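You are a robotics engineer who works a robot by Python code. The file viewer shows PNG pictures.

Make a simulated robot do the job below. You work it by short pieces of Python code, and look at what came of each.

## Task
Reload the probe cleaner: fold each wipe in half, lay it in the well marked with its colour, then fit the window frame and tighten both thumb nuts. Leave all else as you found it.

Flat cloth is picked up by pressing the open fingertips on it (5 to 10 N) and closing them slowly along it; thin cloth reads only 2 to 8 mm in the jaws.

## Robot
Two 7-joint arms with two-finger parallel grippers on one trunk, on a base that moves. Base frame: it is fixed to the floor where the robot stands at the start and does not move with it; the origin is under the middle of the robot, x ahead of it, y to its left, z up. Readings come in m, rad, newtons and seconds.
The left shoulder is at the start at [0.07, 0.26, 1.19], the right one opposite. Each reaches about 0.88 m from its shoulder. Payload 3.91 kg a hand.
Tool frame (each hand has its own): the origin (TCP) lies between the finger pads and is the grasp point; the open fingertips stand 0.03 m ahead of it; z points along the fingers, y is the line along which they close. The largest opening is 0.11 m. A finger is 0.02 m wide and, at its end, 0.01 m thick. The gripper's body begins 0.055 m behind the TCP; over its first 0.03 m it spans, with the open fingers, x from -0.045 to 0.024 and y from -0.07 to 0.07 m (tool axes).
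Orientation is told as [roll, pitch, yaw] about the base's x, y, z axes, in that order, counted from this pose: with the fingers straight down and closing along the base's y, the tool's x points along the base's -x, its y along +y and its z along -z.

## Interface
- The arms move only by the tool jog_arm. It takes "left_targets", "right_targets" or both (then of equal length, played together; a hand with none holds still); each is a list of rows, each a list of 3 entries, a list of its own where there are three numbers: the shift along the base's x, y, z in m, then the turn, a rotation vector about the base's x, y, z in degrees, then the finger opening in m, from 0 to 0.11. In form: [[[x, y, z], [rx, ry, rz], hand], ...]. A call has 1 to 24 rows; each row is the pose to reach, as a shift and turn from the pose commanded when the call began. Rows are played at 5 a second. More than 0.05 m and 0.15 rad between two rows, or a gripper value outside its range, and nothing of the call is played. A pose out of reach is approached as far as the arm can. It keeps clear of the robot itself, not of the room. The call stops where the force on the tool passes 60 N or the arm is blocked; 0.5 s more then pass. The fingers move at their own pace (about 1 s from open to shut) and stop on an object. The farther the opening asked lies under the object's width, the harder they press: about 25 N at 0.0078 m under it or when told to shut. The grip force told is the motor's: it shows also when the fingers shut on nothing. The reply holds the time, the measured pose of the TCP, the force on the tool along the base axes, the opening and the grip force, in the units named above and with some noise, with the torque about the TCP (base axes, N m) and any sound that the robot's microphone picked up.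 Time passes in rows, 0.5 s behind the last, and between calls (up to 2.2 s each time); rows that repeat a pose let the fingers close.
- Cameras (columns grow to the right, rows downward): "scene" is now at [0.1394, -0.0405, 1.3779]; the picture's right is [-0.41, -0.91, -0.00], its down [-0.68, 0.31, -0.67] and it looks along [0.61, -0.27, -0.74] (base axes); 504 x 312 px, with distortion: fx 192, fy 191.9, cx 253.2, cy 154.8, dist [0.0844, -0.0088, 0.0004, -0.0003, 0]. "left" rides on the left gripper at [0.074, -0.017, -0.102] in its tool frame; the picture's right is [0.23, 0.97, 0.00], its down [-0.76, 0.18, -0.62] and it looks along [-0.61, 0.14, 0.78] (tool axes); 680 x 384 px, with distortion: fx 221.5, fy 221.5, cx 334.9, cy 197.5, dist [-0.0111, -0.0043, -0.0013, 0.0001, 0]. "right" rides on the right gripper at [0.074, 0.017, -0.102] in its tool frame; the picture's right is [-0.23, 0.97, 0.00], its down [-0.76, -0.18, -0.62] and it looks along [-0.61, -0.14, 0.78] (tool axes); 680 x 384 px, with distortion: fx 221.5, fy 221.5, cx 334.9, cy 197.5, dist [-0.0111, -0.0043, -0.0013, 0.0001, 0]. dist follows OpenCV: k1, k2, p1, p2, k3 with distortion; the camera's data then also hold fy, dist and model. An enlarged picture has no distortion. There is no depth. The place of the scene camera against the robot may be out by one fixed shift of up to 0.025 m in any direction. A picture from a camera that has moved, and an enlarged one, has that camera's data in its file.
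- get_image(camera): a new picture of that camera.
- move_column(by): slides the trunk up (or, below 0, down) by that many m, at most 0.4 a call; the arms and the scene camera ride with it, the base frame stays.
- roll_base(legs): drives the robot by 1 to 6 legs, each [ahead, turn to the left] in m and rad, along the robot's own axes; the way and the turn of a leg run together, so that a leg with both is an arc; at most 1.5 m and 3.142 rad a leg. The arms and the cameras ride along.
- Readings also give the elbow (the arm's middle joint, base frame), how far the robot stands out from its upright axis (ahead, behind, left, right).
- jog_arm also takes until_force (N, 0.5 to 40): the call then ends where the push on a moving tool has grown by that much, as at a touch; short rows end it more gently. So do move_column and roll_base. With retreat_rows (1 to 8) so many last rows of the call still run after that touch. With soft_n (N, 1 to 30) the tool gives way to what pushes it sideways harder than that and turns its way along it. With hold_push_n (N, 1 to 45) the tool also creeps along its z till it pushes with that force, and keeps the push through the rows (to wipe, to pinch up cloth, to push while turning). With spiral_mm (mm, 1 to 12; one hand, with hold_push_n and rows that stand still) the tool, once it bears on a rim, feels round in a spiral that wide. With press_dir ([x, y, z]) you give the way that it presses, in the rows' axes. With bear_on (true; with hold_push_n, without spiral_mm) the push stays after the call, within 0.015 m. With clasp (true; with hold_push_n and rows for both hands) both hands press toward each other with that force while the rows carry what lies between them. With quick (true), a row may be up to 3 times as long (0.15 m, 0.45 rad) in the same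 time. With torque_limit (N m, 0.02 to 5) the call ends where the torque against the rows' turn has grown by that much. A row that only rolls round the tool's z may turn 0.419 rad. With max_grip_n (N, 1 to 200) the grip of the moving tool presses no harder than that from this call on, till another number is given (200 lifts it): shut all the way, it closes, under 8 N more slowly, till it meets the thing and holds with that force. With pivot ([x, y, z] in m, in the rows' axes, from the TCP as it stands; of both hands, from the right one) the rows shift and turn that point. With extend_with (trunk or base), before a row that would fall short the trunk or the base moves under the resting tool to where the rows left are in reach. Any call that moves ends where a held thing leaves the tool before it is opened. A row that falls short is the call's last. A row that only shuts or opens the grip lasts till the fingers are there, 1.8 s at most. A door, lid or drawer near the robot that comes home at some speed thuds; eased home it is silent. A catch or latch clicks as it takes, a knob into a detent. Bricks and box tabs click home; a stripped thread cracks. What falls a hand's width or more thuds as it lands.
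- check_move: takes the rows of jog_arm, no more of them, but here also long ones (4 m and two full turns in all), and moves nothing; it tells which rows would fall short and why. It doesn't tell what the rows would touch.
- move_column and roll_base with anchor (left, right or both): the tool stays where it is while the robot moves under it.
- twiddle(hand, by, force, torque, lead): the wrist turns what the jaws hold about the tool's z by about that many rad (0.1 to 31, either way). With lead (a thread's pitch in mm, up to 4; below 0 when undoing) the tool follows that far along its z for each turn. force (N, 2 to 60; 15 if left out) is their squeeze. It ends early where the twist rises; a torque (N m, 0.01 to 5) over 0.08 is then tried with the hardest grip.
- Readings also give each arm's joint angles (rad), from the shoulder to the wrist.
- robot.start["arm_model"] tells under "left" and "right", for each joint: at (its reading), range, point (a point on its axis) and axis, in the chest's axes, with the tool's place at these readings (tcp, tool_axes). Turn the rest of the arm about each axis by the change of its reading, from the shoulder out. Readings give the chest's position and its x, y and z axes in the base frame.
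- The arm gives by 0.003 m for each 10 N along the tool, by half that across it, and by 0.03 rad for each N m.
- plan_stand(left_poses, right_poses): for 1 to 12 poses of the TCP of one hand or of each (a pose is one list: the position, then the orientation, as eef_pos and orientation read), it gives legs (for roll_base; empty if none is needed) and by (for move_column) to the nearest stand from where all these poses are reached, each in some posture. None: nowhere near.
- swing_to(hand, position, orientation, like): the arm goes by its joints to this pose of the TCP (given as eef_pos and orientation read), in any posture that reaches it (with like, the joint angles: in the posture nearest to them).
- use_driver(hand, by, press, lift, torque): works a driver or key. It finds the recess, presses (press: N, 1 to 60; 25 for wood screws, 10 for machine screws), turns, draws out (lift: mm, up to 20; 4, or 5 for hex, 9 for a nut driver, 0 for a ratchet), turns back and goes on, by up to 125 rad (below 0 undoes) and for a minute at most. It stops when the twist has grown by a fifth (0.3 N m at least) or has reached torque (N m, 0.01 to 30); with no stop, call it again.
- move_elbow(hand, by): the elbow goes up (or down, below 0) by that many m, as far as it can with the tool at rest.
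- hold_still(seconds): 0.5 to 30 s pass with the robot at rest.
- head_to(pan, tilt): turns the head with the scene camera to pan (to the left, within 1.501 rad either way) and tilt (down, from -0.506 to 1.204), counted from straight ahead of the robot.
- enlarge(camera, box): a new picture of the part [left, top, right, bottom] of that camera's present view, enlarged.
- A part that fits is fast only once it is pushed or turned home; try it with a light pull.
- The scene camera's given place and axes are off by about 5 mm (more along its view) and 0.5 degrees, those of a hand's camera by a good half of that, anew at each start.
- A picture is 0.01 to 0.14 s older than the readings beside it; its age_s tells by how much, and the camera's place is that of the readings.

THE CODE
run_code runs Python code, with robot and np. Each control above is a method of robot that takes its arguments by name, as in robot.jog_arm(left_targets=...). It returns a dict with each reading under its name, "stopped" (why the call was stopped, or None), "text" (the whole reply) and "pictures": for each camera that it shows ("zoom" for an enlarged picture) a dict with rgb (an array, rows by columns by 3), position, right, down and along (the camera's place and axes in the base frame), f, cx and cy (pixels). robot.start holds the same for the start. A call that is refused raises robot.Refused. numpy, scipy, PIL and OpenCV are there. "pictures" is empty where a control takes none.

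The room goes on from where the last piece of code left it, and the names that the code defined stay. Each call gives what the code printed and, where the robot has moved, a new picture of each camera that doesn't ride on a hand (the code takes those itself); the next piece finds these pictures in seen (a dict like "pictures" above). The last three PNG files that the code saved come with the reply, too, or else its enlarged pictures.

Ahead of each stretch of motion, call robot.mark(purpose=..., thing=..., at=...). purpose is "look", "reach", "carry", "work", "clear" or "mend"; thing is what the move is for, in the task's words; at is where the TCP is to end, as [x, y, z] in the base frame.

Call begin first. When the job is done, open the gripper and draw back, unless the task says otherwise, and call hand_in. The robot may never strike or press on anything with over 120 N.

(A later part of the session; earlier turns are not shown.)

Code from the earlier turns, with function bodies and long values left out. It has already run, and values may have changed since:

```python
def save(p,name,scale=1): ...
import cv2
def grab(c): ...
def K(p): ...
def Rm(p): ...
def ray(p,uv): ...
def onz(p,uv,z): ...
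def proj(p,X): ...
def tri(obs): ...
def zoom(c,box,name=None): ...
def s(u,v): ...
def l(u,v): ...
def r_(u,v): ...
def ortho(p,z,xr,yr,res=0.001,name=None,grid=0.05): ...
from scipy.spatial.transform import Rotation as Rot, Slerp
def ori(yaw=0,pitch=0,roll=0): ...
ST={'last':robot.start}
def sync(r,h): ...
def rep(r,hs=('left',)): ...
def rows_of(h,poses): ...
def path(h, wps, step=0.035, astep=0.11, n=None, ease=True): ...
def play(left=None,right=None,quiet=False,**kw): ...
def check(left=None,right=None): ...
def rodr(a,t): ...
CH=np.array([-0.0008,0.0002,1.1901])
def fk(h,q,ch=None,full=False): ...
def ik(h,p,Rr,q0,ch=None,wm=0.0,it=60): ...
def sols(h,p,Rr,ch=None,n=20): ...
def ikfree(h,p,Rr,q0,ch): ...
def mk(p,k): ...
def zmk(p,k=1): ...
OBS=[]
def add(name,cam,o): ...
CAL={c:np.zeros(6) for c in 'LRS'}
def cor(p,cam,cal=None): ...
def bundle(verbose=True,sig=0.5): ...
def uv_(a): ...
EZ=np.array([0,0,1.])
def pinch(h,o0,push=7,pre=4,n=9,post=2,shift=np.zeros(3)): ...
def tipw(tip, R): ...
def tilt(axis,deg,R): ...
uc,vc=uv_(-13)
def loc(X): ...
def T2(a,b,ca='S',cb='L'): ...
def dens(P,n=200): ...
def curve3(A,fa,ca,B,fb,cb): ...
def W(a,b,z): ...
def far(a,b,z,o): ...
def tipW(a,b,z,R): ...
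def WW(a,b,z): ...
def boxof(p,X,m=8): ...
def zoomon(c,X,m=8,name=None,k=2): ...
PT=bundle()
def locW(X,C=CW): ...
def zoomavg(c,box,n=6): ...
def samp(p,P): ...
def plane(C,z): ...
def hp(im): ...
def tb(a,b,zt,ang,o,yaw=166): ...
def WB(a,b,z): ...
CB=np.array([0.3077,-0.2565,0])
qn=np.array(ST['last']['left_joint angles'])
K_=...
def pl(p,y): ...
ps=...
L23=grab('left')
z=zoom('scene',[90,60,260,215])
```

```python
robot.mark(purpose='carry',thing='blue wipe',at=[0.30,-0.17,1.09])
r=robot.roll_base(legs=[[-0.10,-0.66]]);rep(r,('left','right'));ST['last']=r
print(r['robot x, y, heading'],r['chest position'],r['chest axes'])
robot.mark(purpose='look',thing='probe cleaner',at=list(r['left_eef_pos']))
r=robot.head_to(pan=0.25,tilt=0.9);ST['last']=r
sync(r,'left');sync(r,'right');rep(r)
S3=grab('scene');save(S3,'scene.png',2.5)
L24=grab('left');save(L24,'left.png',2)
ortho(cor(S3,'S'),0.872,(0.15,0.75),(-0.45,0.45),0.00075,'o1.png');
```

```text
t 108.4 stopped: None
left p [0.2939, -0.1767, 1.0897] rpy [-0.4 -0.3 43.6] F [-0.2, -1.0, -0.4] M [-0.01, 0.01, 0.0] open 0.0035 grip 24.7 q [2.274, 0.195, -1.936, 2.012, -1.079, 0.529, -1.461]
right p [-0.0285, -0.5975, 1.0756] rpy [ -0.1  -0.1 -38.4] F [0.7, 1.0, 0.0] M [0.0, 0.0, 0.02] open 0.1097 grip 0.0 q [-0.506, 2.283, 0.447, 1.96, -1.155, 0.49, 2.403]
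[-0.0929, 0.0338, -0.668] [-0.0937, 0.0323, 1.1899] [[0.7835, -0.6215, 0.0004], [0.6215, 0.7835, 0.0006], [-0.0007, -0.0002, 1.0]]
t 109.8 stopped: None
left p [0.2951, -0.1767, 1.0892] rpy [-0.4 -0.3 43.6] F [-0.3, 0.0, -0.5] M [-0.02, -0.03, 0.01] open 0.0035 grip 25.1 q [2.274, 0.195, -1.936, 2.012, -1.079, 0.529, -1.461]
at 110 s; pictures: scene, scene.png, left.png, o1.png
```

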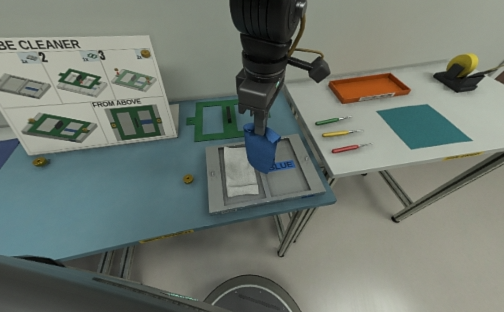

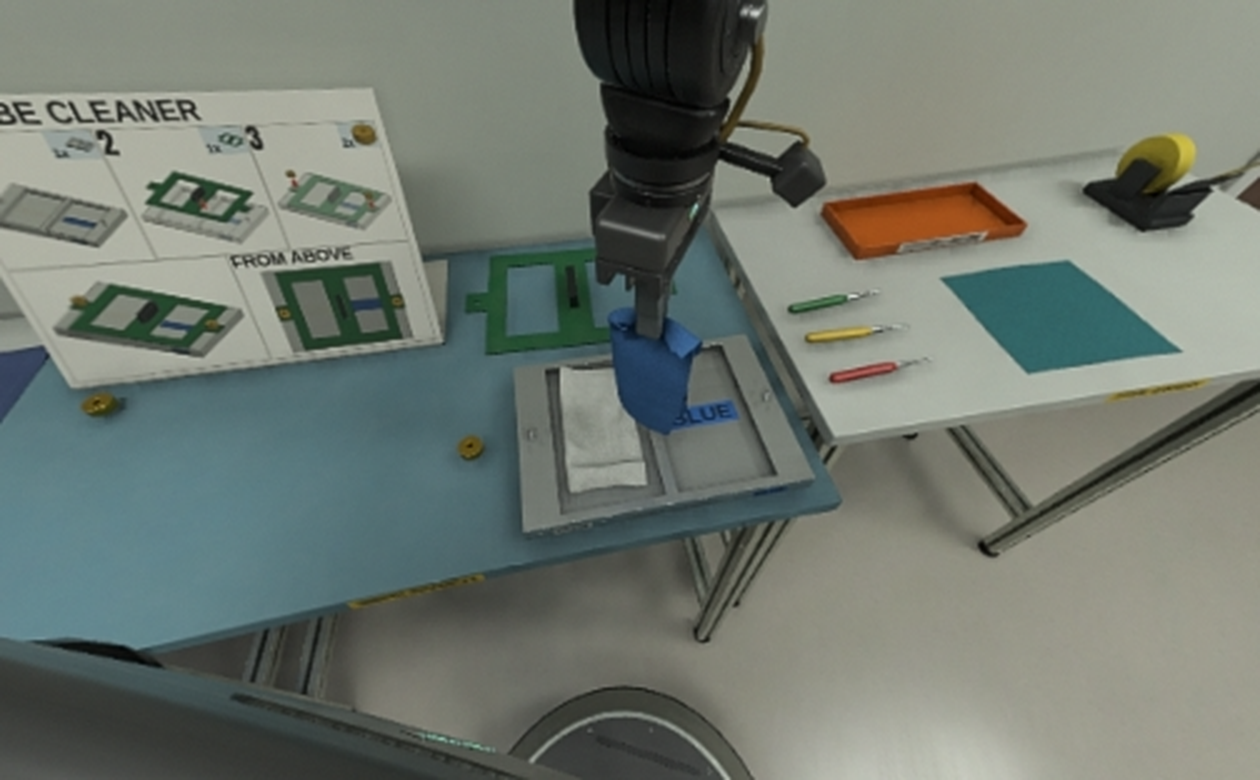

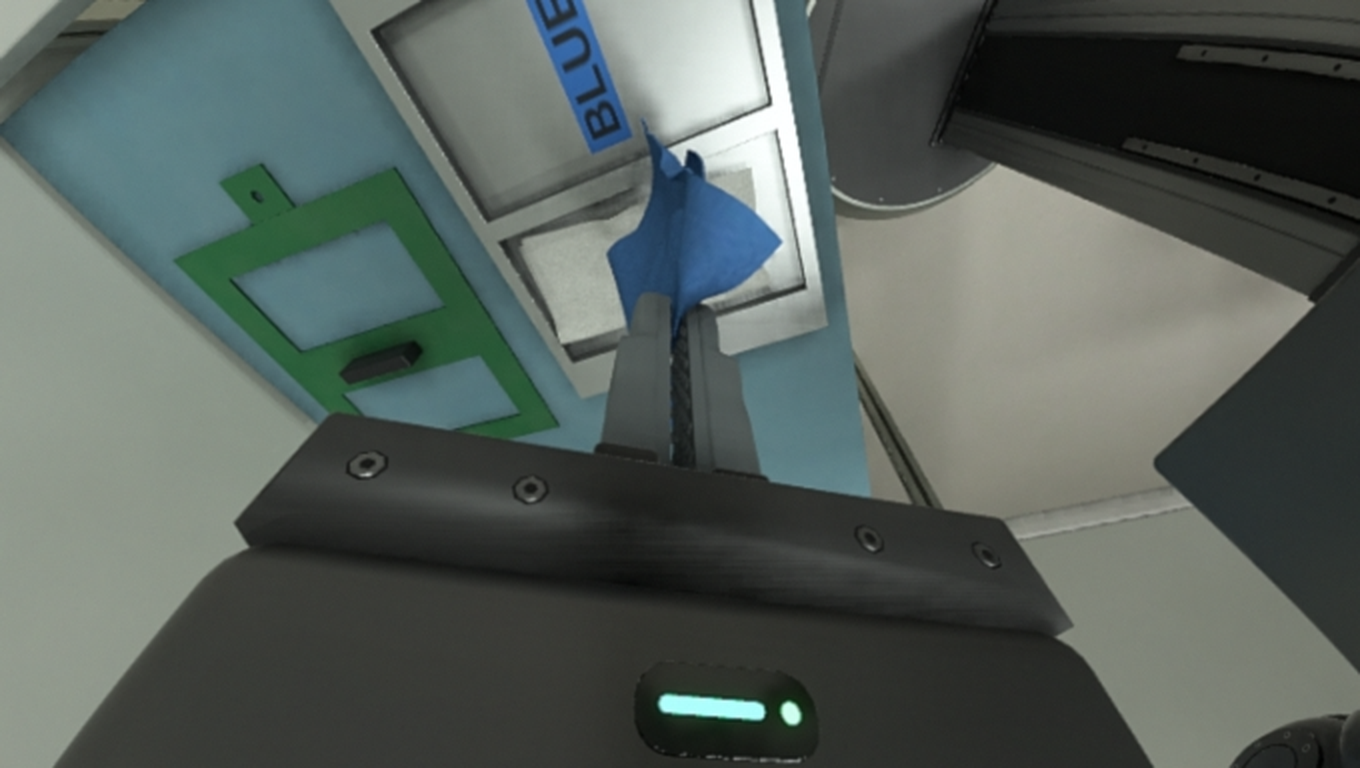

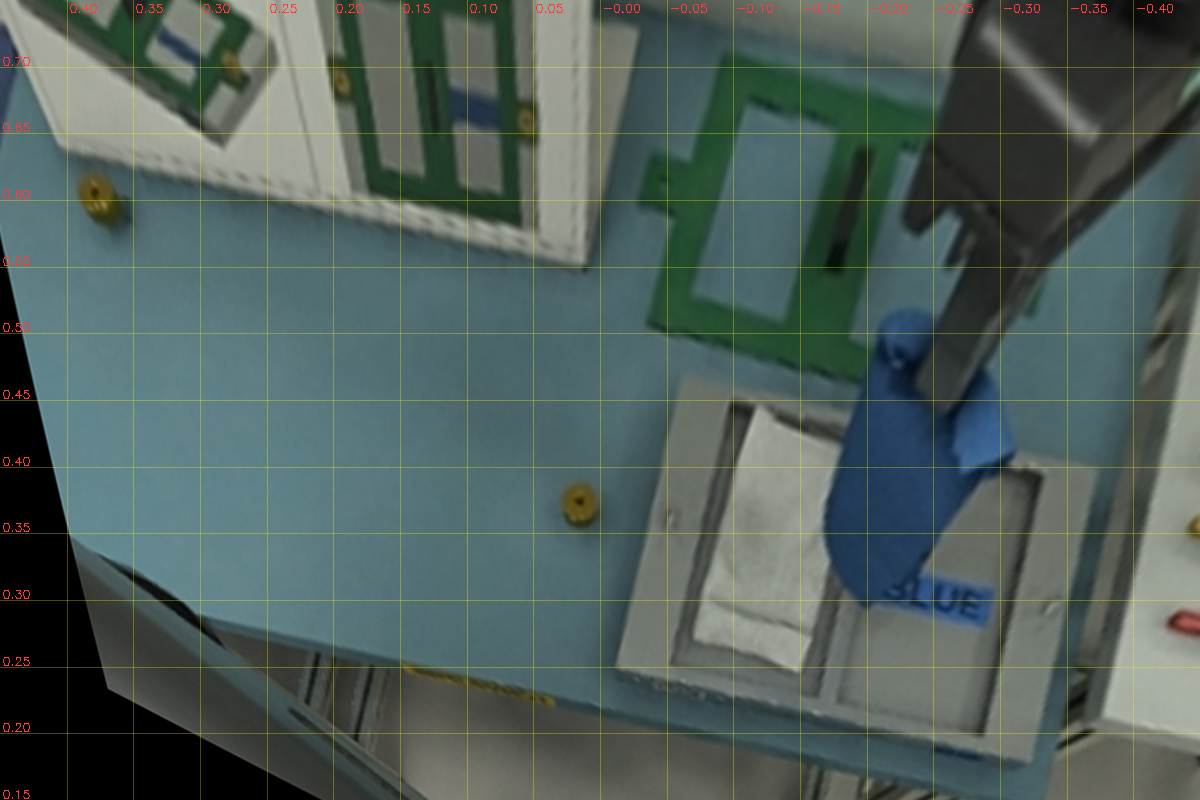

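```python
HD=[-0.671]
_grab=grab;_zoom=zoom
def grab(c):
    p=_grab(c);p['hd']=HD[0];return p
def zoom(c,box,name=None):
    p=_zoom(c,box,name);p['hd']=HD[0];return p
S3['hd']=HD[0];L24['hd']=HD[0]
def cor(p,cam,cal=None):
    cal=CAL if cal is None else cal
    R=Rm(p);x=cal[cam];q=dict(p)
    R2=cv2.Rodrigues(np.array(x[3:],float))[0]@R
    q['position']=np.array(p['position'])+x[:3]@R+(rodr(EZ,p.get('hd',0))@cal['Sf'] if cam=='S' else 0)
    q['right'],q['down'],q['along']=R2
    return q
l24=mk(L24,2);s3=mk(S3,2.5)
new=dict(fr_nr=(396,168),fr_fr=(174,261),holeR=(257,196),fr_nl=(559,427),cl_fl=(582,400),cl_nl=(828,326),wB_fr=(371,31),wB_fl=(487,222),wW_fr=(498,242),wB_nl=(772,105),wW_nr=(778,129),wW_nl=(806,288))
for n,a in new.items():
    X=onz(cor(L24,'L'),l24(*a)[1],PT[n][2])[0];print(n,((X-PT[n])*1000).round(1))
for n,a in dict(cl_fl=(513,367),cl_nl=(523,533),cl_fr=(745,335),nut1=(469,446),nut2=(96,402),fr_nl=(485,353)).items():
    X=onz(cor(S3,'S'),s3(*a)[1],PT[n][2])[0];print('S',n,((X-PT[n])*1000).round(1))
Rl=ori(77)
ps=path('left',[([0.37,-0.24,1.085],ori(62),0),(tipw(WB(0.125,0.003,1.038),Rl),Rl,0)],step=0.026)
check(left=ps+[(tipw(WB(-0.055,0,0.87),Rl),Rl,0)]);
```

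```text
fr_nr [-0.5  1.1  0. ]
fr_fr [ 3.8  0.  -0. ]
holeR [ 1.5 -1.3  0. ]
fr_nl [2.3 1.9 0. ]
cl_fl [3.1 2.2 0. ]
cl_nl [-1.2  1.7  0. ]
wB_fr [-0.4  0.3  0. ]
wB_fl [-0.2 -0.1  0. ]
wW_fr [0.7 0.6 0. ]
wB_nl [-1.3  1.   0. ]
wW_nr [-2.   0.7  0. ]
wW_nl [0.5 0.4 0. ]
S cl_fl [ 1.9 -4.7  0. ]
S cl_nl [-1.1 -4.4  0. ]
S cl_fr [-0.7 -3.9  0. ]
S nut1 [-1.3 -4.   0. ]
S nut2 [-1.  -6.8  0. ]
S fr_nl [ 1.5 -5.   0. ]
every row is in reach
at 110 s; pictures: scene
```

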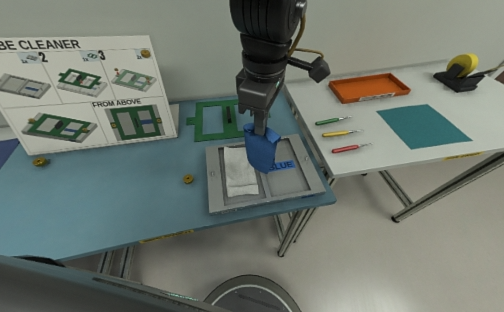

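```python
for n,a in new.items(): add(n,'L',l24(*a))
for n,a in dict(cl_fl=(513,367),cl_nl=(523,533),cl_fr=(745,335),nut1=(469,446),nut2=(96,402),fr_nl=(485,353)).items(): add(n,'S',s3(*a))
for hd in [-0.671,0]:
    S3['hd']=hd;PT=bundle(verbose=False)
    e=[np.linalg.norm(proj(cor(o[2],o[1]),PT[o[0]])[0]-o[3])*220/o[2]['f'] for o in OBS];print(hd,np.sqrt(np.mean(np.square(e))),CAL['S'],CAL['Sf'],CAL['L'])
HD[0]=0
robot.mark(purpose='carry',thing='blue wipe',at=list(ps[-1][0]))
r=play(left=ps)
L25=grab('left');save(L25,'left.png',2)
Z25=zoom('scene',[195,90,345,220]);save(Z25,'z1.png',2.5)
for n in ['wB_fl','wB_fr','wB_nl']: print(n,locW(PT[n],CB))
```

```text
-0.671 0.6377676520026146 [ 0.0007  0.0079 -0.0038  0.0019 -0.0047  0.004 ] [ 0.0063  0.0001 -0.015 ] [-0.0005  0.0001 -0.0001  0.0102 -0.002   0.0045]
0 0.5571331839318442 [ 0.0015  0.0071 -0.0065  0.0012 -0.0069  0.0024] [ 0.0079  0.0019 -0.0192] [ 0.0002 -0.0002  0.0001  0.0116 -0.0012  0.0036]
t 112.1 stopped: None
left p [0.4287, -0.2804, 1.0663] rpy [-0.1  0.  76.8] F [-0.6, 0.5, -0.2] M [-0.01, 0.03, -0.04] open 0.0035 grip 24.7 q [2.1, 0.0, -2.169, 1.234, -1.18, 0.688, -1.492]
left joints allow a turn about the tool's z of: [1.745, -4.538]
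wB_fl [[0.1011 0.0582 0.8727]]
wB_fr [[ 0.101  -0.0549  0.8731]]
wB_nl [[-0.1022  0.0583  0.8703]]
at 113 s; pictures: scene, left.png, z1.png
```

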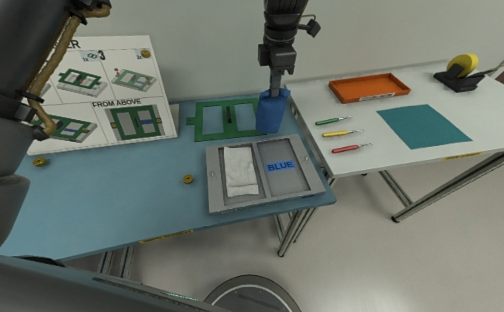

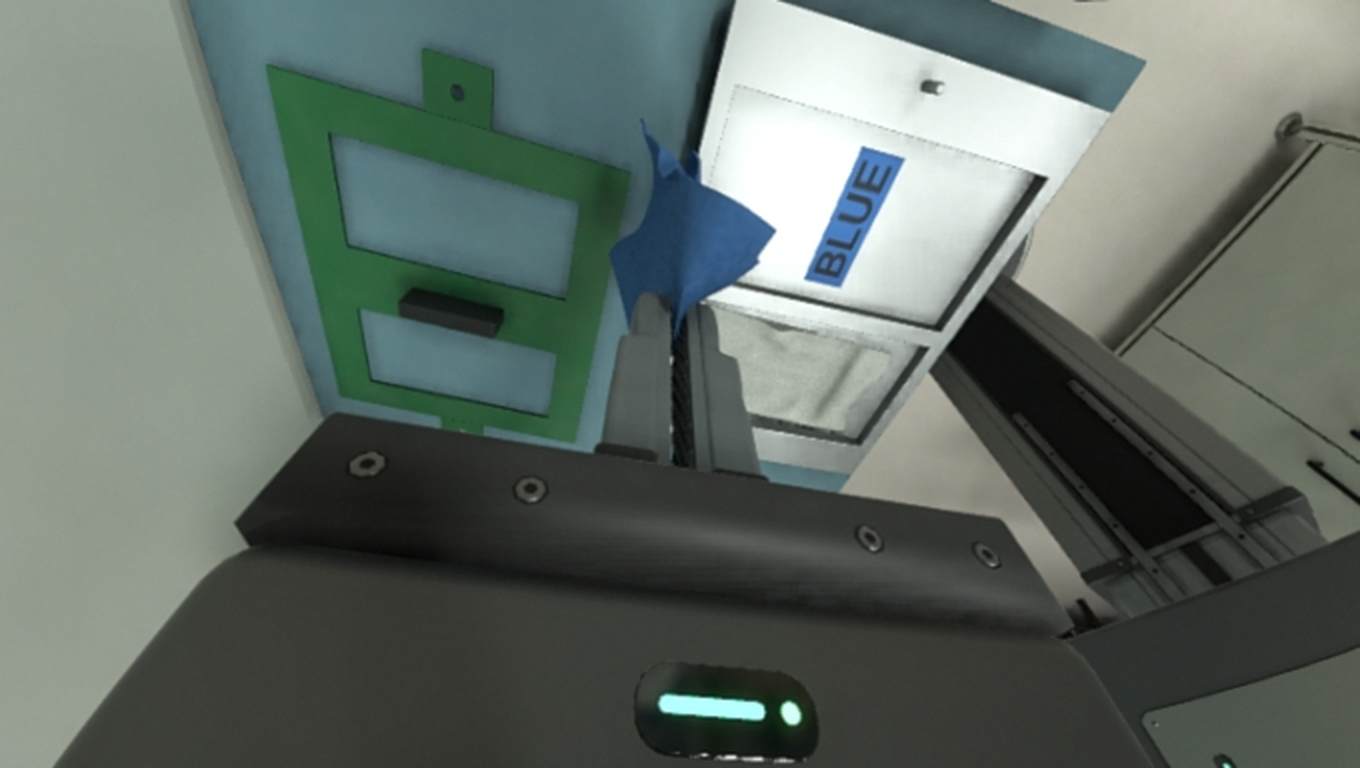

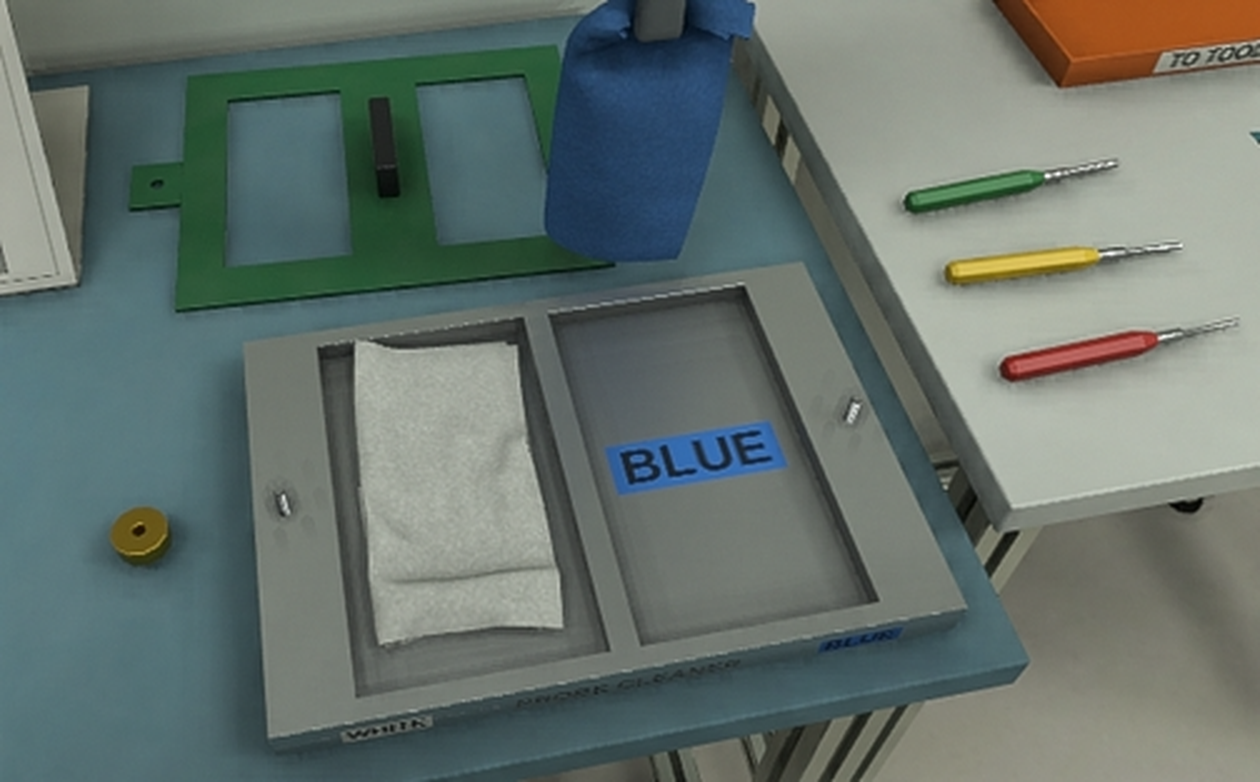

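```python
def onu(p,uv,a,C):
    d=ray(p,uv)[0];o=np.array(p['position']);t=(a-(o-C)@uc)/(d@uc);return o+t*d
zz=mk(Z25,2.5);zc_=cor(Z25,'S')
print(locW(onu(zc_,zz(679,258)[1],0.118,CB),CB),locW(onu(zc_,zz(546,235)[1],0.14,CB),CB),locW(onu(zc_,zz(565,70)[1],0.128,CB),CB),locW(onu(zc_,zz(732,45)[1],0.128,CB),CB))
print('tip',locW(np.array(r['left_eef_pos'])-EZ*0.03,CB))
wp=[(tipw(WB(a,b,zt),Rl),Rl,0) for a,b,zt in [(0.122,0.000,1.016),(0.10,-0.001,0.997),(0.06,-0.001,0.963),(0.02,0.0,0.926),(-0.025,0.0,0.892)]]
robot.mark(purpose='carry',thing='blue wipe',at=list(wp[-1][0]))
r=play(left=path('left',wp,step=0.014))
L26=grab('left');save(L26,'left.png',2)
z=zoom('scene',[225,115,345,215]);save(z,'z1.png',2.5)
print('tip',locW(np.array(r['left_eef_pos'])-EZ*0.03,CB))
```

```text
[[ 0.118  -0.0201  0.8846]] [[0.14   0.0521 0.8948]] [[0.128  0.0473 1.0135]] [[ 0.128  -0.0349  1.0166]]
tip [[0.1233 0.0039 1.0363]]
t 117.0 stopped: None
left p [0.2827, -0.2489, 0.9215] rpy [-0.2  0.  76.7] F [-0.1, -0.1, 0.6] M [0.01, 0.0, -0.03] open 0.0035 grip 24.5 q [1.869, -0.016, -2.023, 1.751, -1.073, 0.213, -0.951]
left joints allow a turn about the tool's z of: [2.269, -4.014]
tip [[-0.0261  0.0018  0.8915]]
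at 117 s; pictures: scene, left.png, z1.png
```

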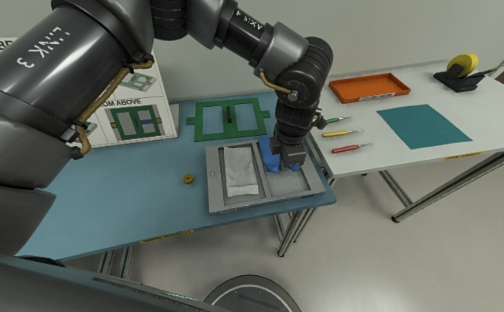

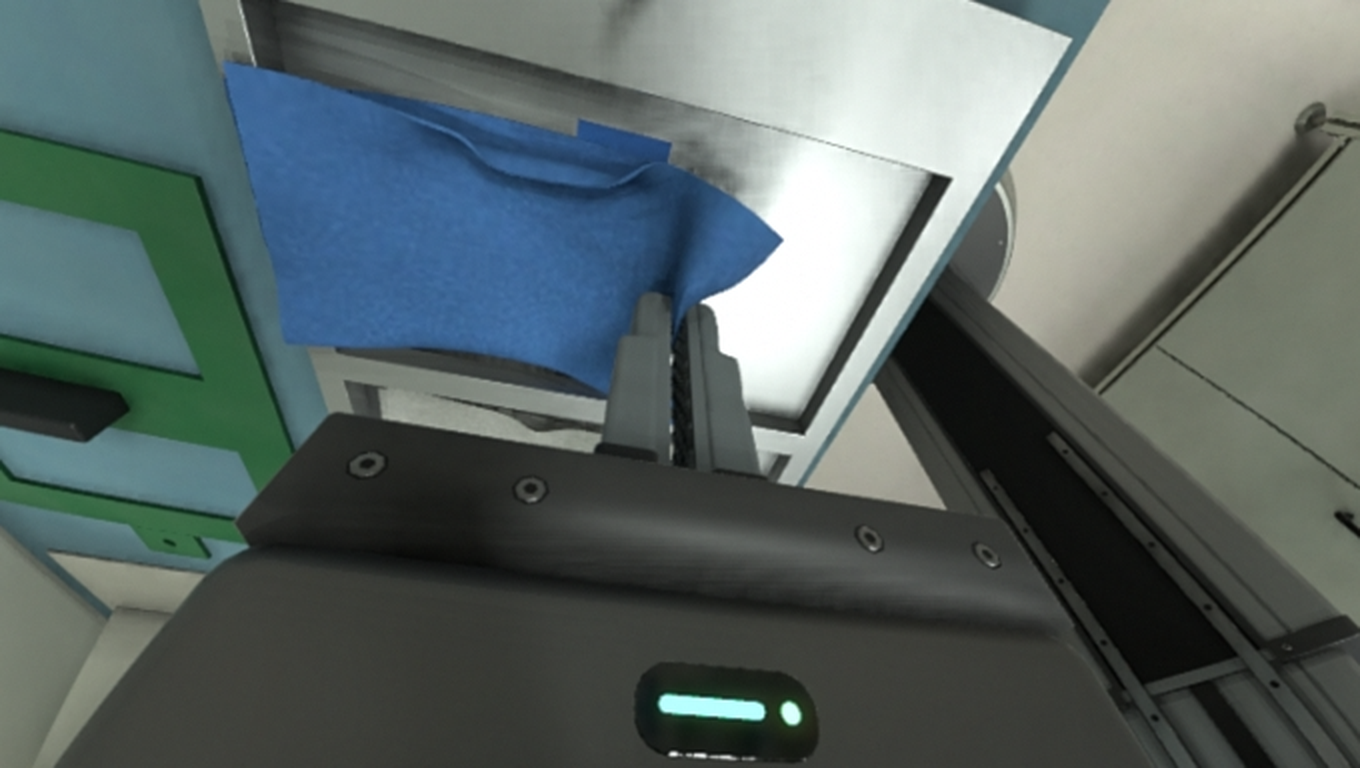

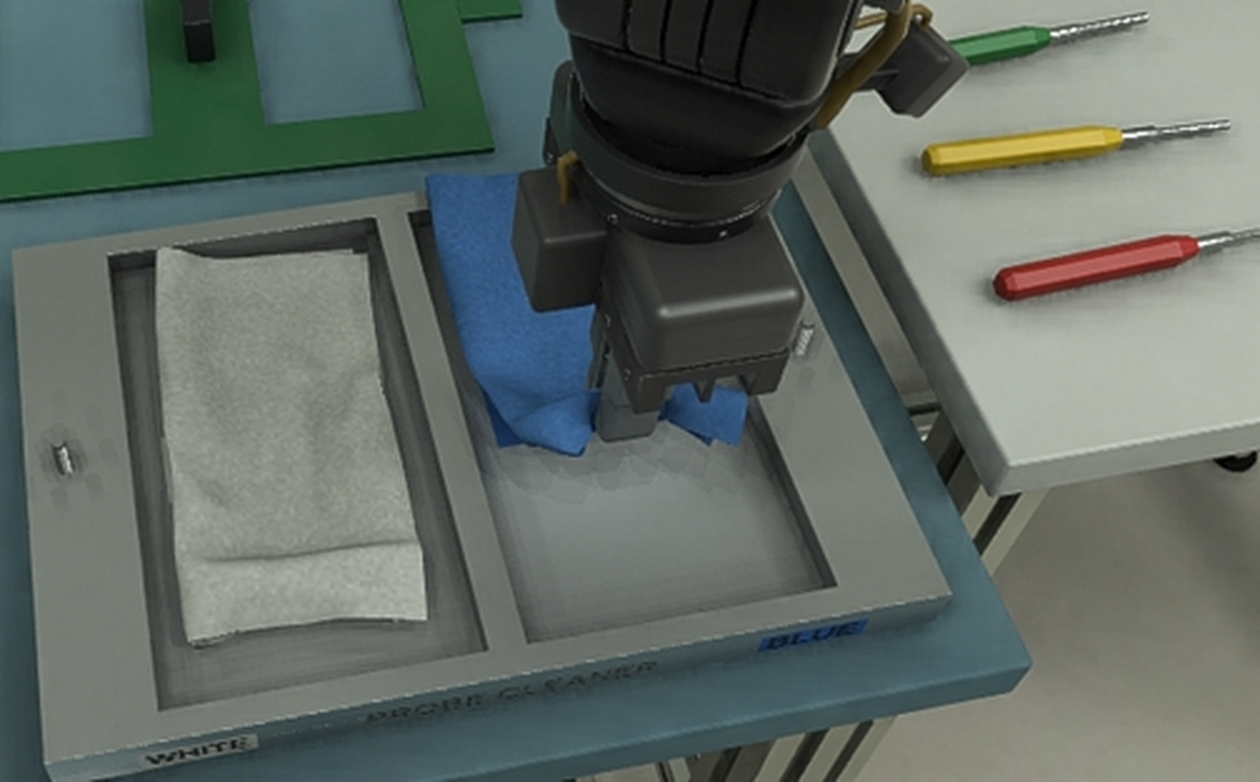

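```python
l26=mk(L26,2);print(locW(onz(cor(L26,'L'),[l26(224,61)[1],l26(285,344)[1]],0.876),CB))
wp=[(tipw(WB(a,b,zt),Rl),Rl,0) for a,b,zt in [(-0.038,-0.008,0.885),(-0.050,-0.009,0.880),(-0.059,-0.006,0.877)]]
robot.mark(purpose='carry',thing='blue wipe',at=list(wp[-1][0]))
r=play(left=path('left',wp,step=0.008))
L27=grab('left');save(L27,'left.png',2)
z=zoom('scene',[225,115,345,215]);save(z,'z1.png',2.5)
print('tip',locW(np.array(r['left_eef_pos'])-EZ*0.03,CB))
```

```text
[[ 0.1089 -0.0402  0.876 ]
 [ 0.1198  0.0553  0.876 ]]
t 118.7 stopped: None
left p [0.2487, -0.2486, 0.9069] rpy [-0.2  0.  76.7] F [-0.5, 0.3, 0.2] M [-0.02, 0.01, -0.05] open 0.0035 grip 25.0 q [1.84, -0.068, -2.002, 1.787, -1.079, 0.166, -0.864]
left joints allow a turn about the tool's z of: [2.269, -3.84]
tip [[-0.0593 -0.0056  0.8769]]
at 119 s; pictures: scene, left.png, z1.png
```

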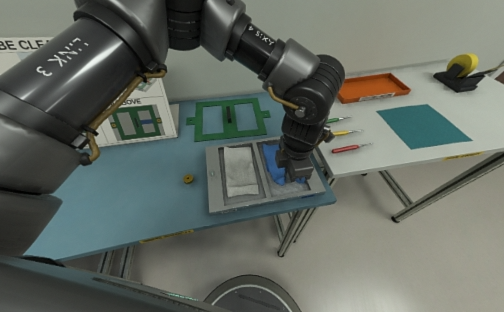

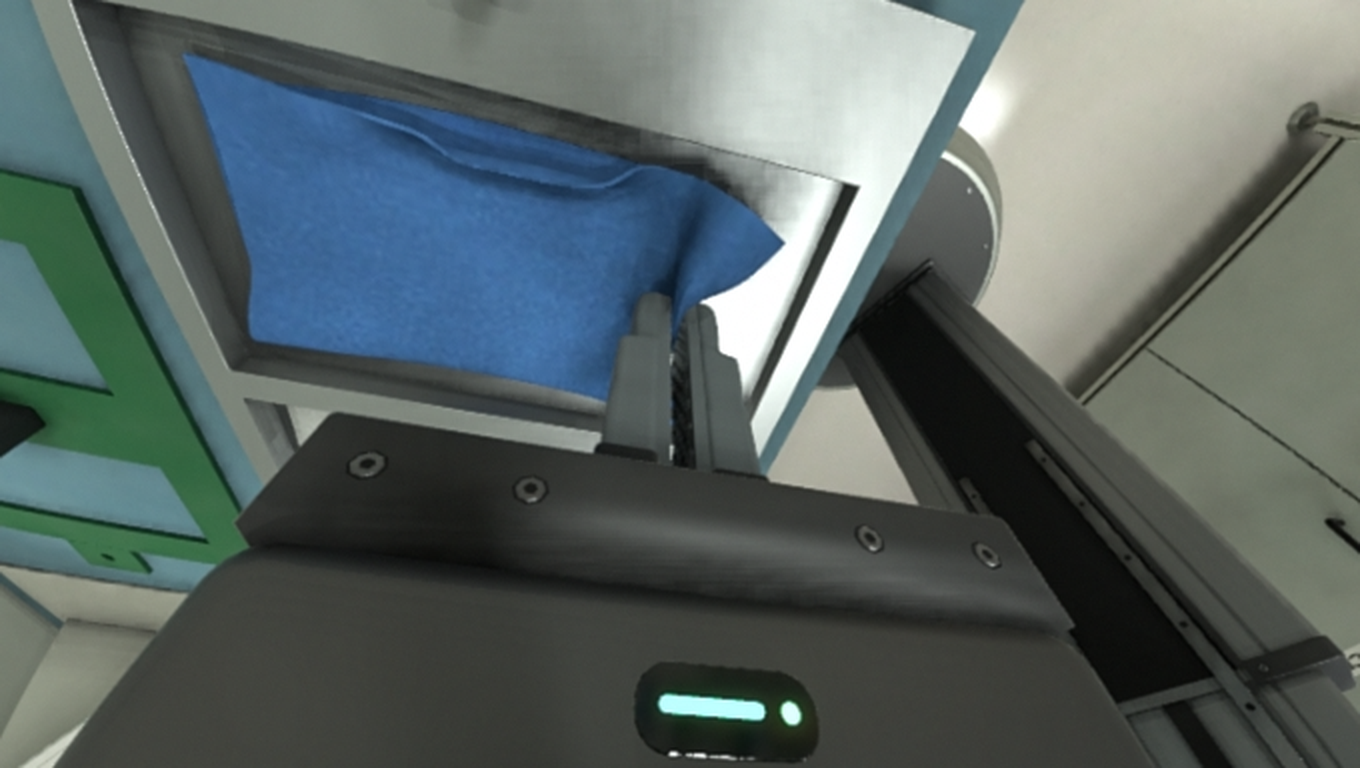

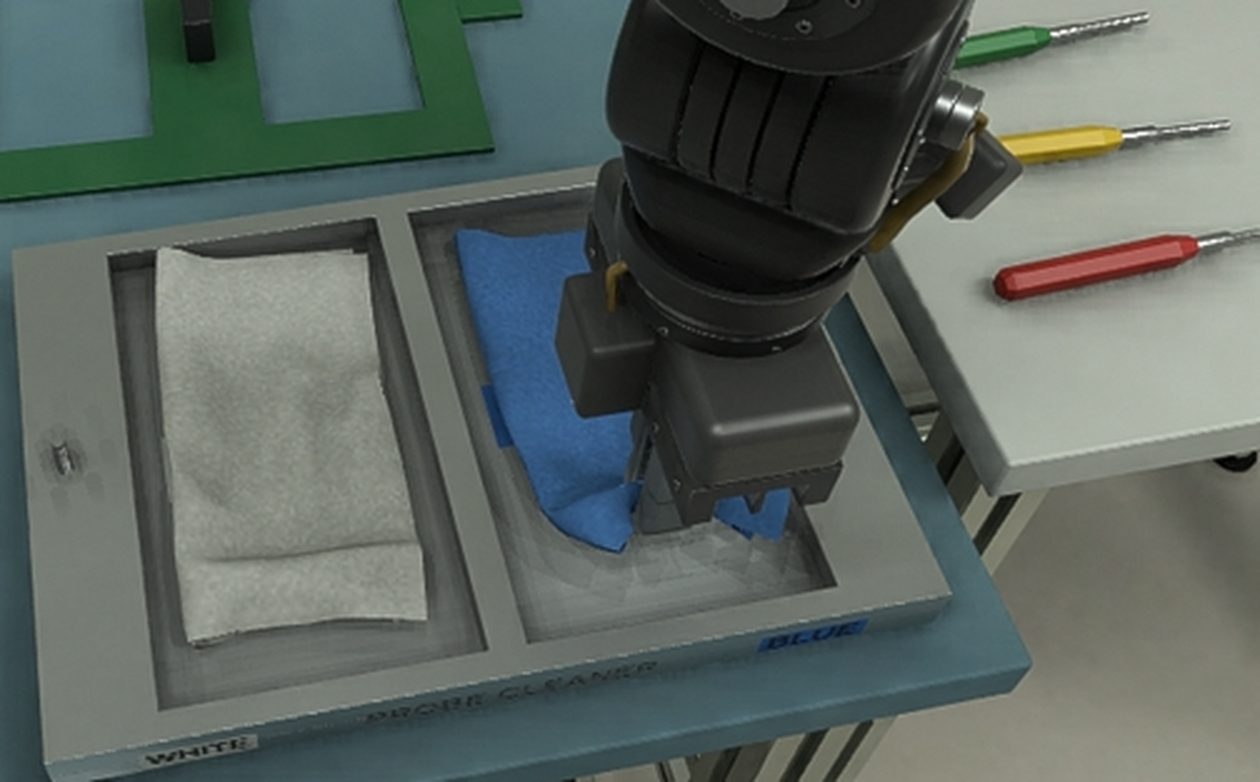

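```python
ps=[(tipw(WB(a,b,zt),Rl),Rl,o) for a,b,zt,o in [(-0.058,-0.003,0.877,0),(-0.057,0.0,0.878,0),(-0.057,0.0,0.878,0.0),(-0.064,0,0.879,0.022),(-0.070,0,0.881,0.042),(-0.071,0,0.888,0.046),(-0.070,0,0.902,0.046),(-0.066,0,0.918,0.046),(-0.060,0,0.931,0.046),(-0.056,0,0.937,0.046)]]
robot.mark(purpose='clear',thing='blue wipe',at=list(ps[-1][0]))
r=play(left=ps)
L28=grab('left');save(L28,'left.png',2)
z=zoom('scene',[225,115,345,215]);save(z,'z1.png',2.5)
```

```text
t 121.1 stopped: None
left p [0.2539, -0.2437, 0.9679] rpy [ 0.2  0.1 76.7] F [-0.3, 0.1, -0.3] M [0.03, 0.0, 0.04] open 0.046 grip 0.0 q [1.948, -0.021, -1.922, 1.831, -1.127, 0.278, -0.855]
left joints allow a turn about the tool's z of: [2.269, -3.84]
at 121 s; pictures: scene, left.png, z1.png
```

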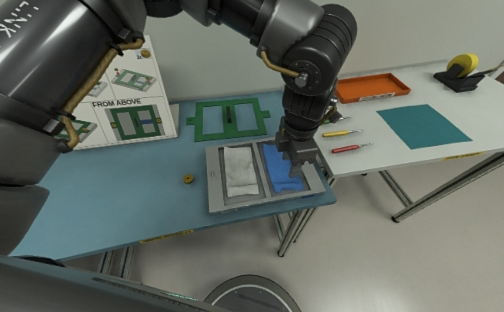

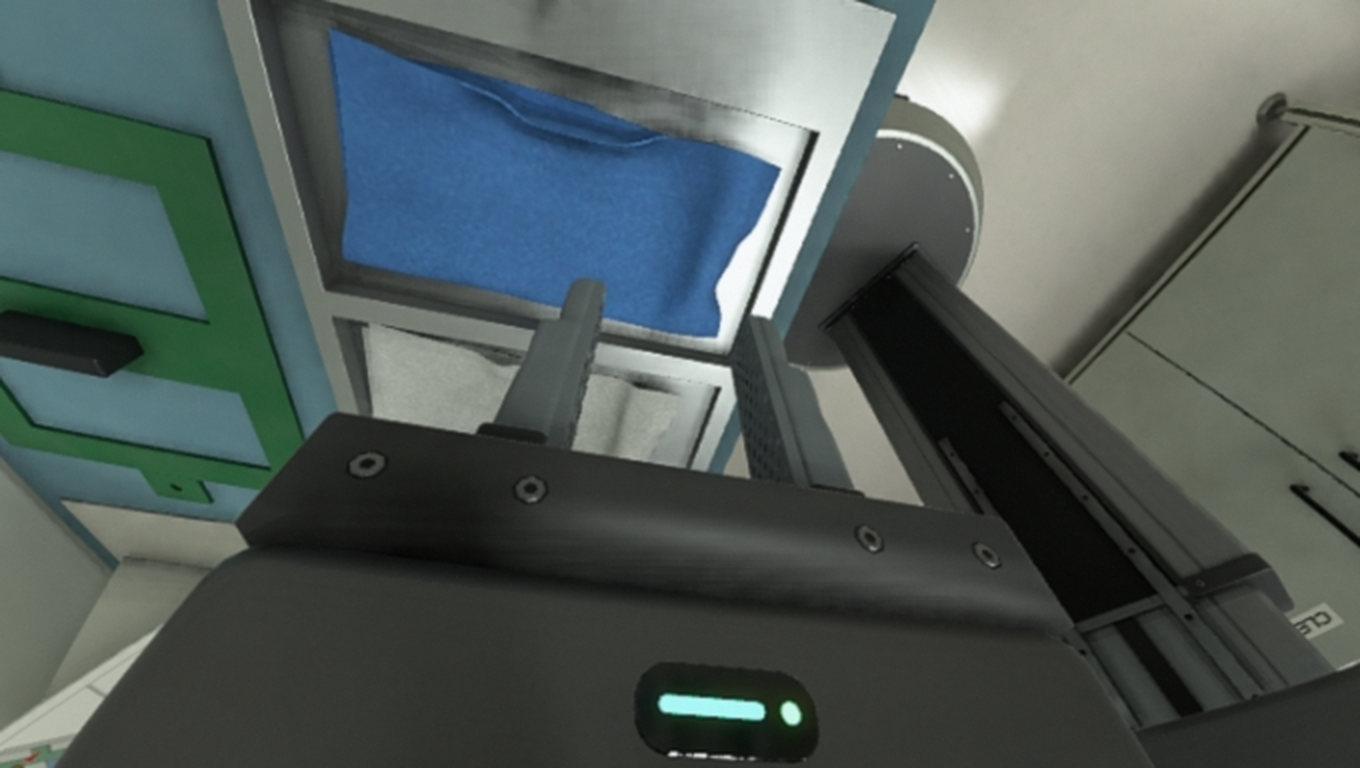

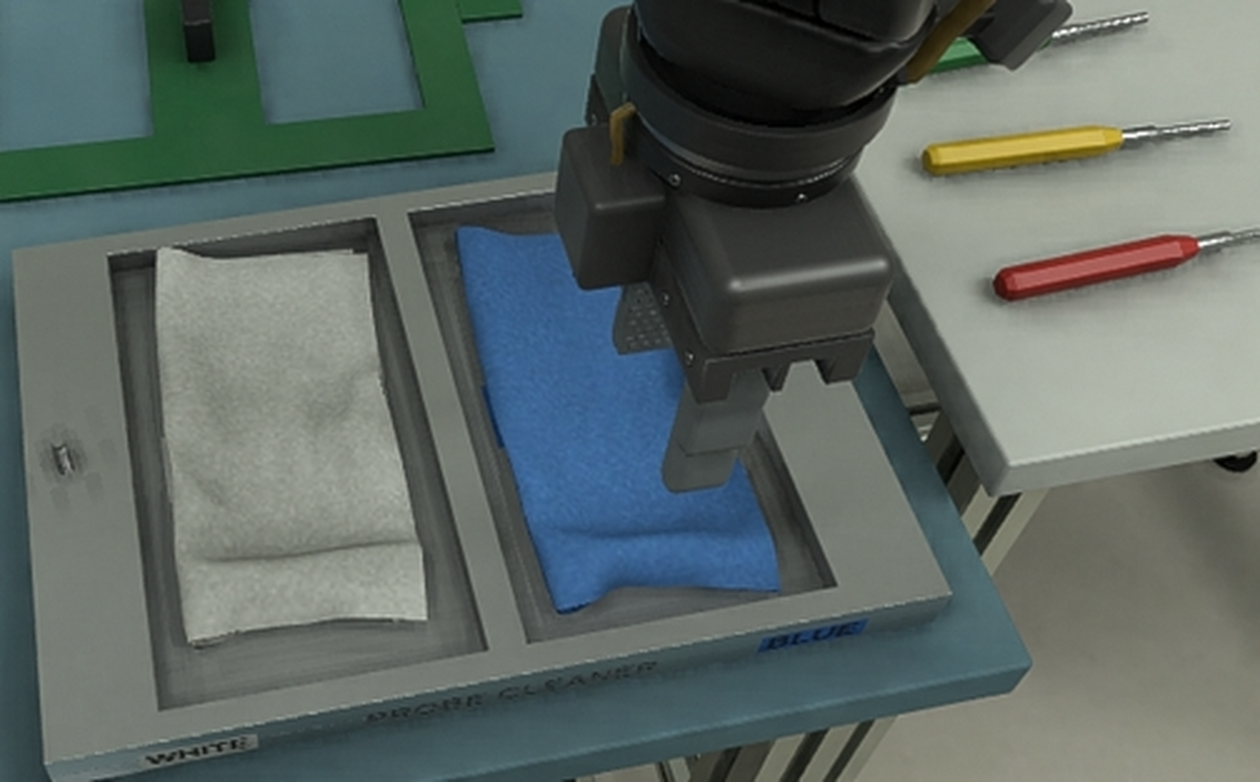

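```python
l28=mk(L28,2)
print(locW(onz(cor(L28,'L'),[l28(*a)[1] for a in [(700,200),(668,290),(745,237),(716,290),(781,169),(718,336),(330,29),(343,259),(560,135)]],0.865),CB))
ps=path('left',[(tipw(WB(-0.067,0.004,0.90),Rl),Rl,0.01),(tipw(WB(-0.068,0.005,0.881),Rl),Rl,0.0)],step=0.014)
robot.mark(purpose='work',thing='blue wipe',at=list(tipw(WB(-0.068,0.005,0.864),Rl)))
r=play(left=ps)
ps=[(tipw(WB(a,0.005,zt),Rl),Rl,0) for a,zt in [(-0.067,0.876),(-0.066,0.872),(-0.066,0.869),(-0.067,0.866),(-0.068,0.864),(-0.069,0.862),(-0.069,0.860),(-0.069,0.858)]]
r=play(left=ps,until_force=3)
print('tip',locW(np.array(r['left_eef_pos'])-EZ*0.03,CB))
L29=grab('left');save(L29,'left.png',2)
z=zoom('scene',[225,115,345,215]);save(z,'z1.png',2.5)
ZF=zoomon('scene',[PT['fr_nl'],PT['fr_nr'],PT['fr_fr'],PT['holeL']+[0,0.03,0],PT['holeR']-[0,0.03,0],[0.74,-0.1,0.85]],m=3,name='z2.png',k=2.5)
```

```text
[[-0.0656 -0.0196  0.865 ]
 [-0.0614  0.0252  0.865 ]
 [-0.0902 -0.0086  0.865 ]
 [-0.0848  0.0198  0.865 ]
 [-0.0956 -0.0394  0.865 ]
 [-0.0936  0.0453  0.865 ]
 [ 0.0798 -0.0472  0.865 ]
 [ 0.094   0.0441  0.865 ]
 [-0.0039 -0.0311  0.865 ]]
t 122.7 stopped: None
left p [0.2419, -0.2364, 0.9097] rpy [ 0.3 -0.2 76.7] F [-0.2, -0.4, -1.0] M [-0.02, -0.02, 0.01] open 0.0001 grip 19.4 q [1.847, -0.054, -1.991, 1.847, -1.08, 0.157, -0.824]
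left joints allow a turn about the tool's z of: [2.269, -3.84]
t 124.5 stopped: stopped in row 7 (left hand): the force on the tool changed by as much as was asked; the commanded pose now lies on the row's line, as far along as the tool got
left p [0.2416, -0.2362, 0.8949] rpy [ 0.3 -0.2 76.7] F [-0.2, -0.6, 0.9] M [0.0, -0.03, 0.02] open 0.0001 grip 19.7 q [1.815, -0.061, -2.011, 1.829, -1.073, 0.131, -0.836]
left joints allow a turn about the tool's z of: [2.269, -3.84] | stopped in row 7 (left hand): the force on the tool changed by as much as was asked; the commanded pose now lies on the row's line, as far along as the tool got
tip [[-0.069   0.0049  0.8649]]
at 124 s; pictures: scene, left.png, z1.png, z2.png
```

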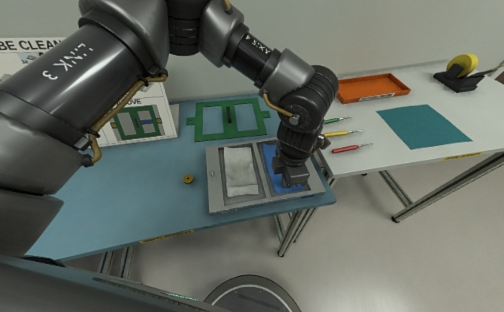

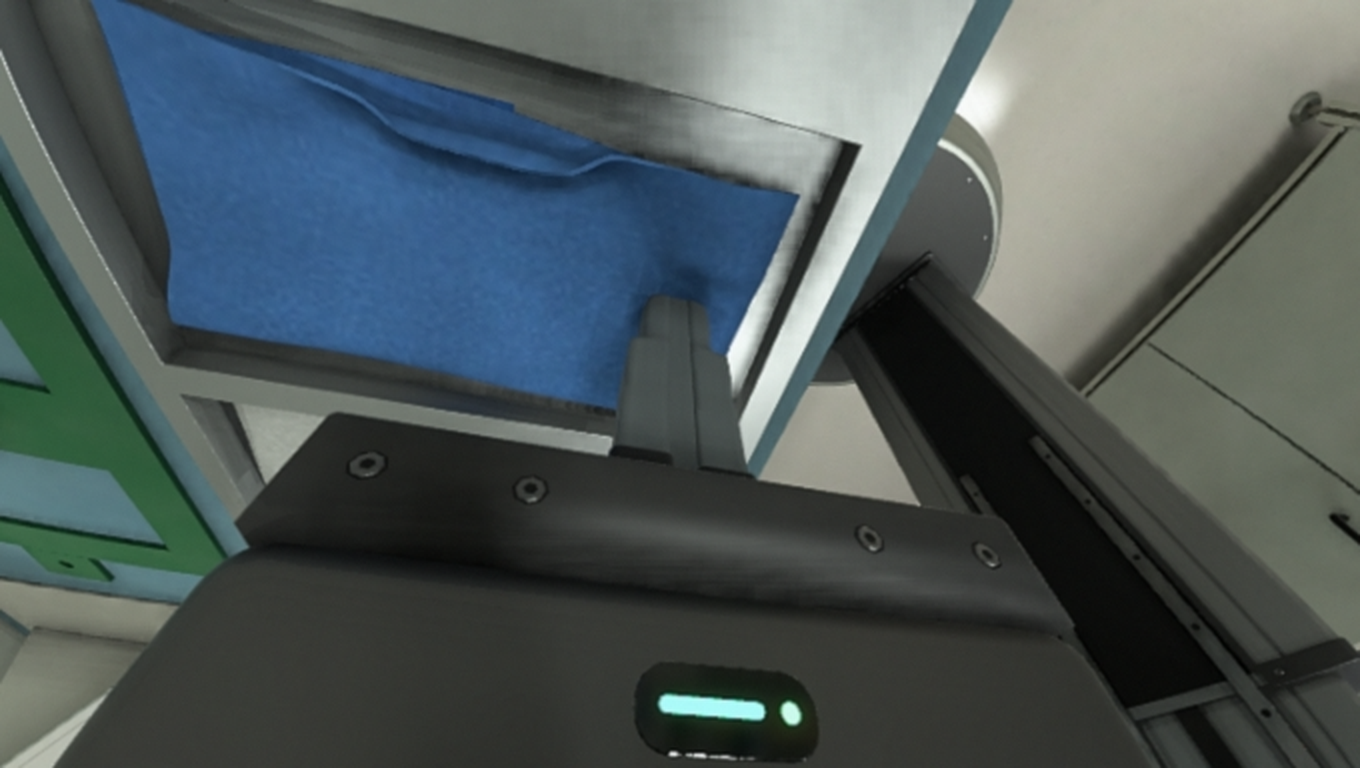

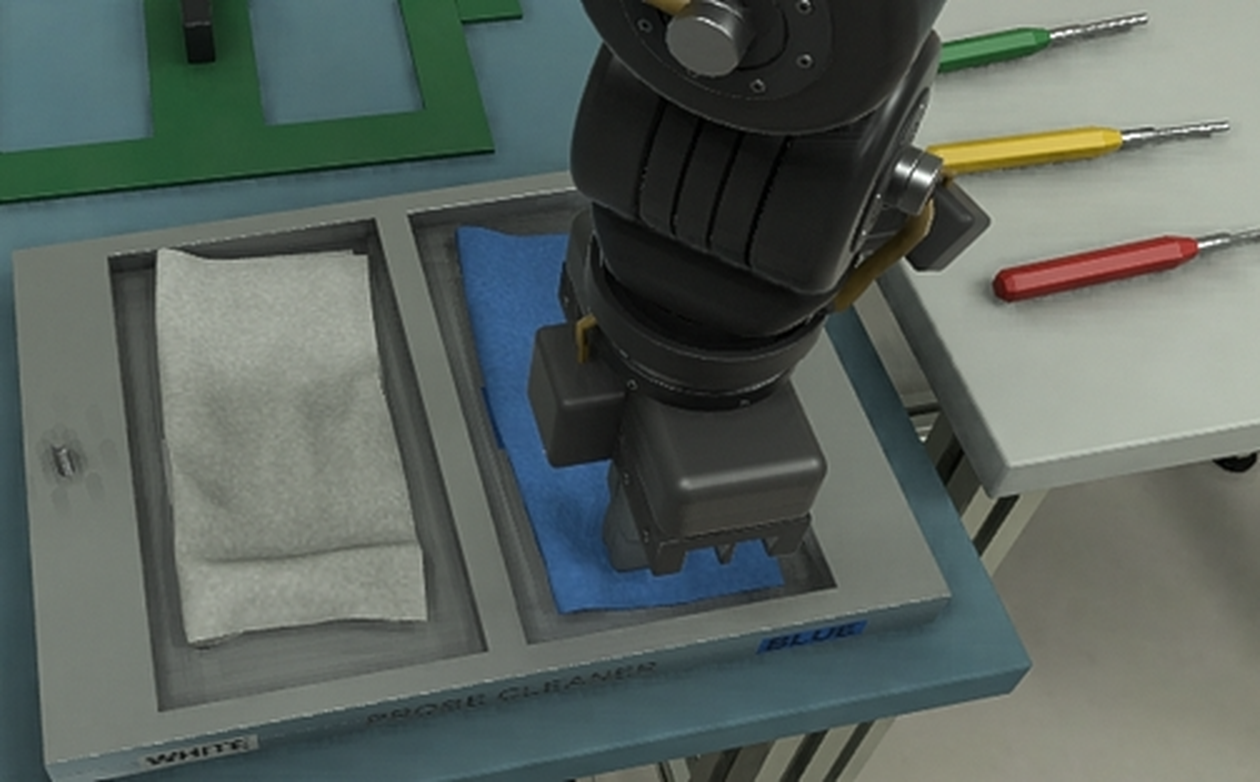

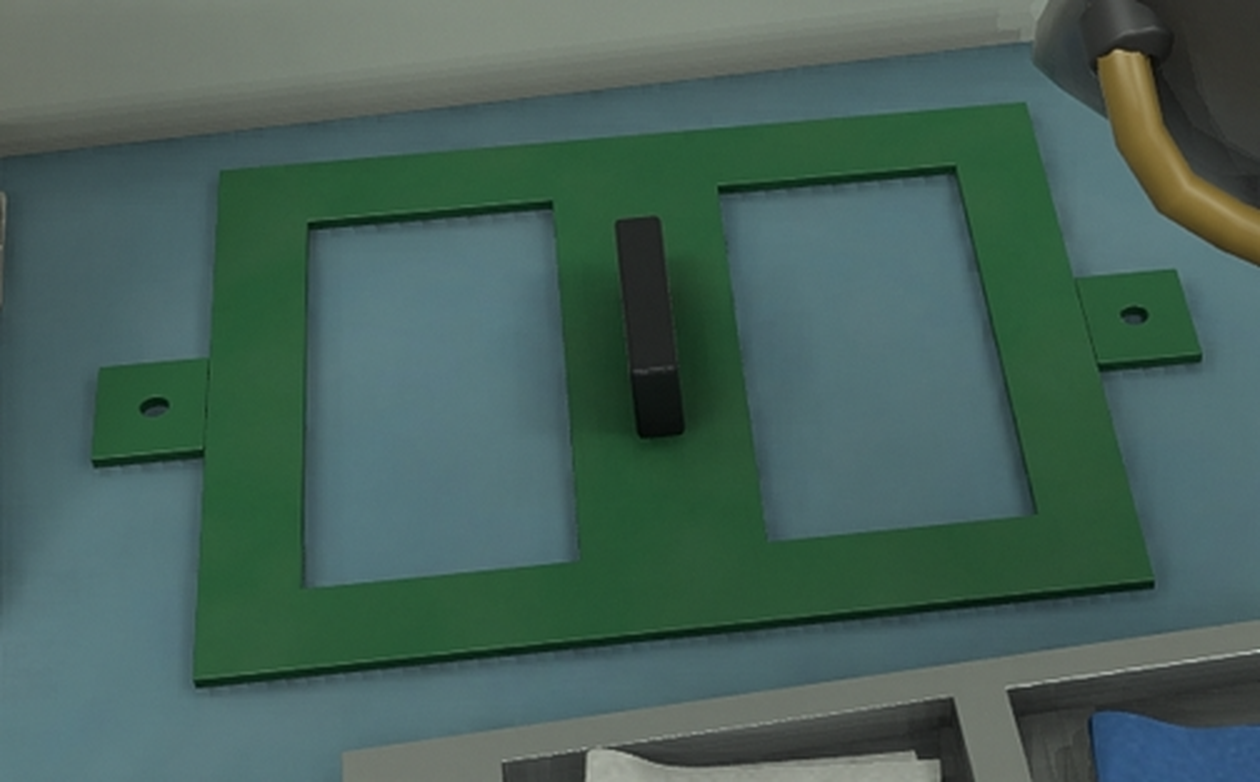

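```python
zf=mk(ZF,2.5);l25=mk(L25,2)
for n,a in dict(holeL=(154,405),holeR=(1134,315),fr_nl=(194,681),fr_nr=(1155,580),fr_fr=(1026,102),fr_fl=(219,171)).items(): add(n,'S',zf(*a))
for n,a in dict(holeR=(457,92),fr_nr=(629,171),fr_fr=(267,65),fr_fl=(340,394),fr_nl=(575,442)).items(): add(n,'L',l25(*a))
add('hd_nr','S',zf(677,367));add('hd_nl','S',zf(630,371));add('hd_fr','S',zf(660,217));add('hd_fl','S',zf(615,221))
add('hd_nr','L',l25(497,322));add('hd_nl','L',l25(495,337));add('hd_fr','L',l25(399,303));add('hd_fl','L',l25(400,316))
PT=bundle(verbose=False)
for n in PT:
    if n[:2] in('hd','ho','fr'): print(n,PT[n])
d=PT['holeL']-PT['holeR'];print(np.linalg.norm(d),np.degrees(np.arctan2(d[1],d[0]))-90,(PT['holeL']+PT['holeR'])/2)
print(np.mean([PT[n] for n in PT if n[:2]=='hd'],axis=0))
```

```text
fr_fl [ 0.7407 -0.0949  0.8492]
fr_fr [ 0.6675 -0.344   0.8512]
fr_nl [ 0.5265 -0.035   0.8522]
fr_nr [ 0.4573 -0.2846  0.8496]
hd_fl [ 0.6325 -0.1926  0.8766]
hd_fr [ 0.6276 -0.2045  0.8787]
hd_nl [ 0.5656 -0.1745  0.8772]
hd_nr [ 0.561  -0.1874  0.877 ]
holeL [ 0.6366 -0.0484  0.852 ]
holeR [ 0.5578 -0.3294  0.8519]
0.29182380641040767 -15.660129228764191 [ 0.5972 -0.1889  0.8519]
[ 0.5967 -0.1898  0.8774]
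at 124 s; pictures: none, as the robot has not moved
```

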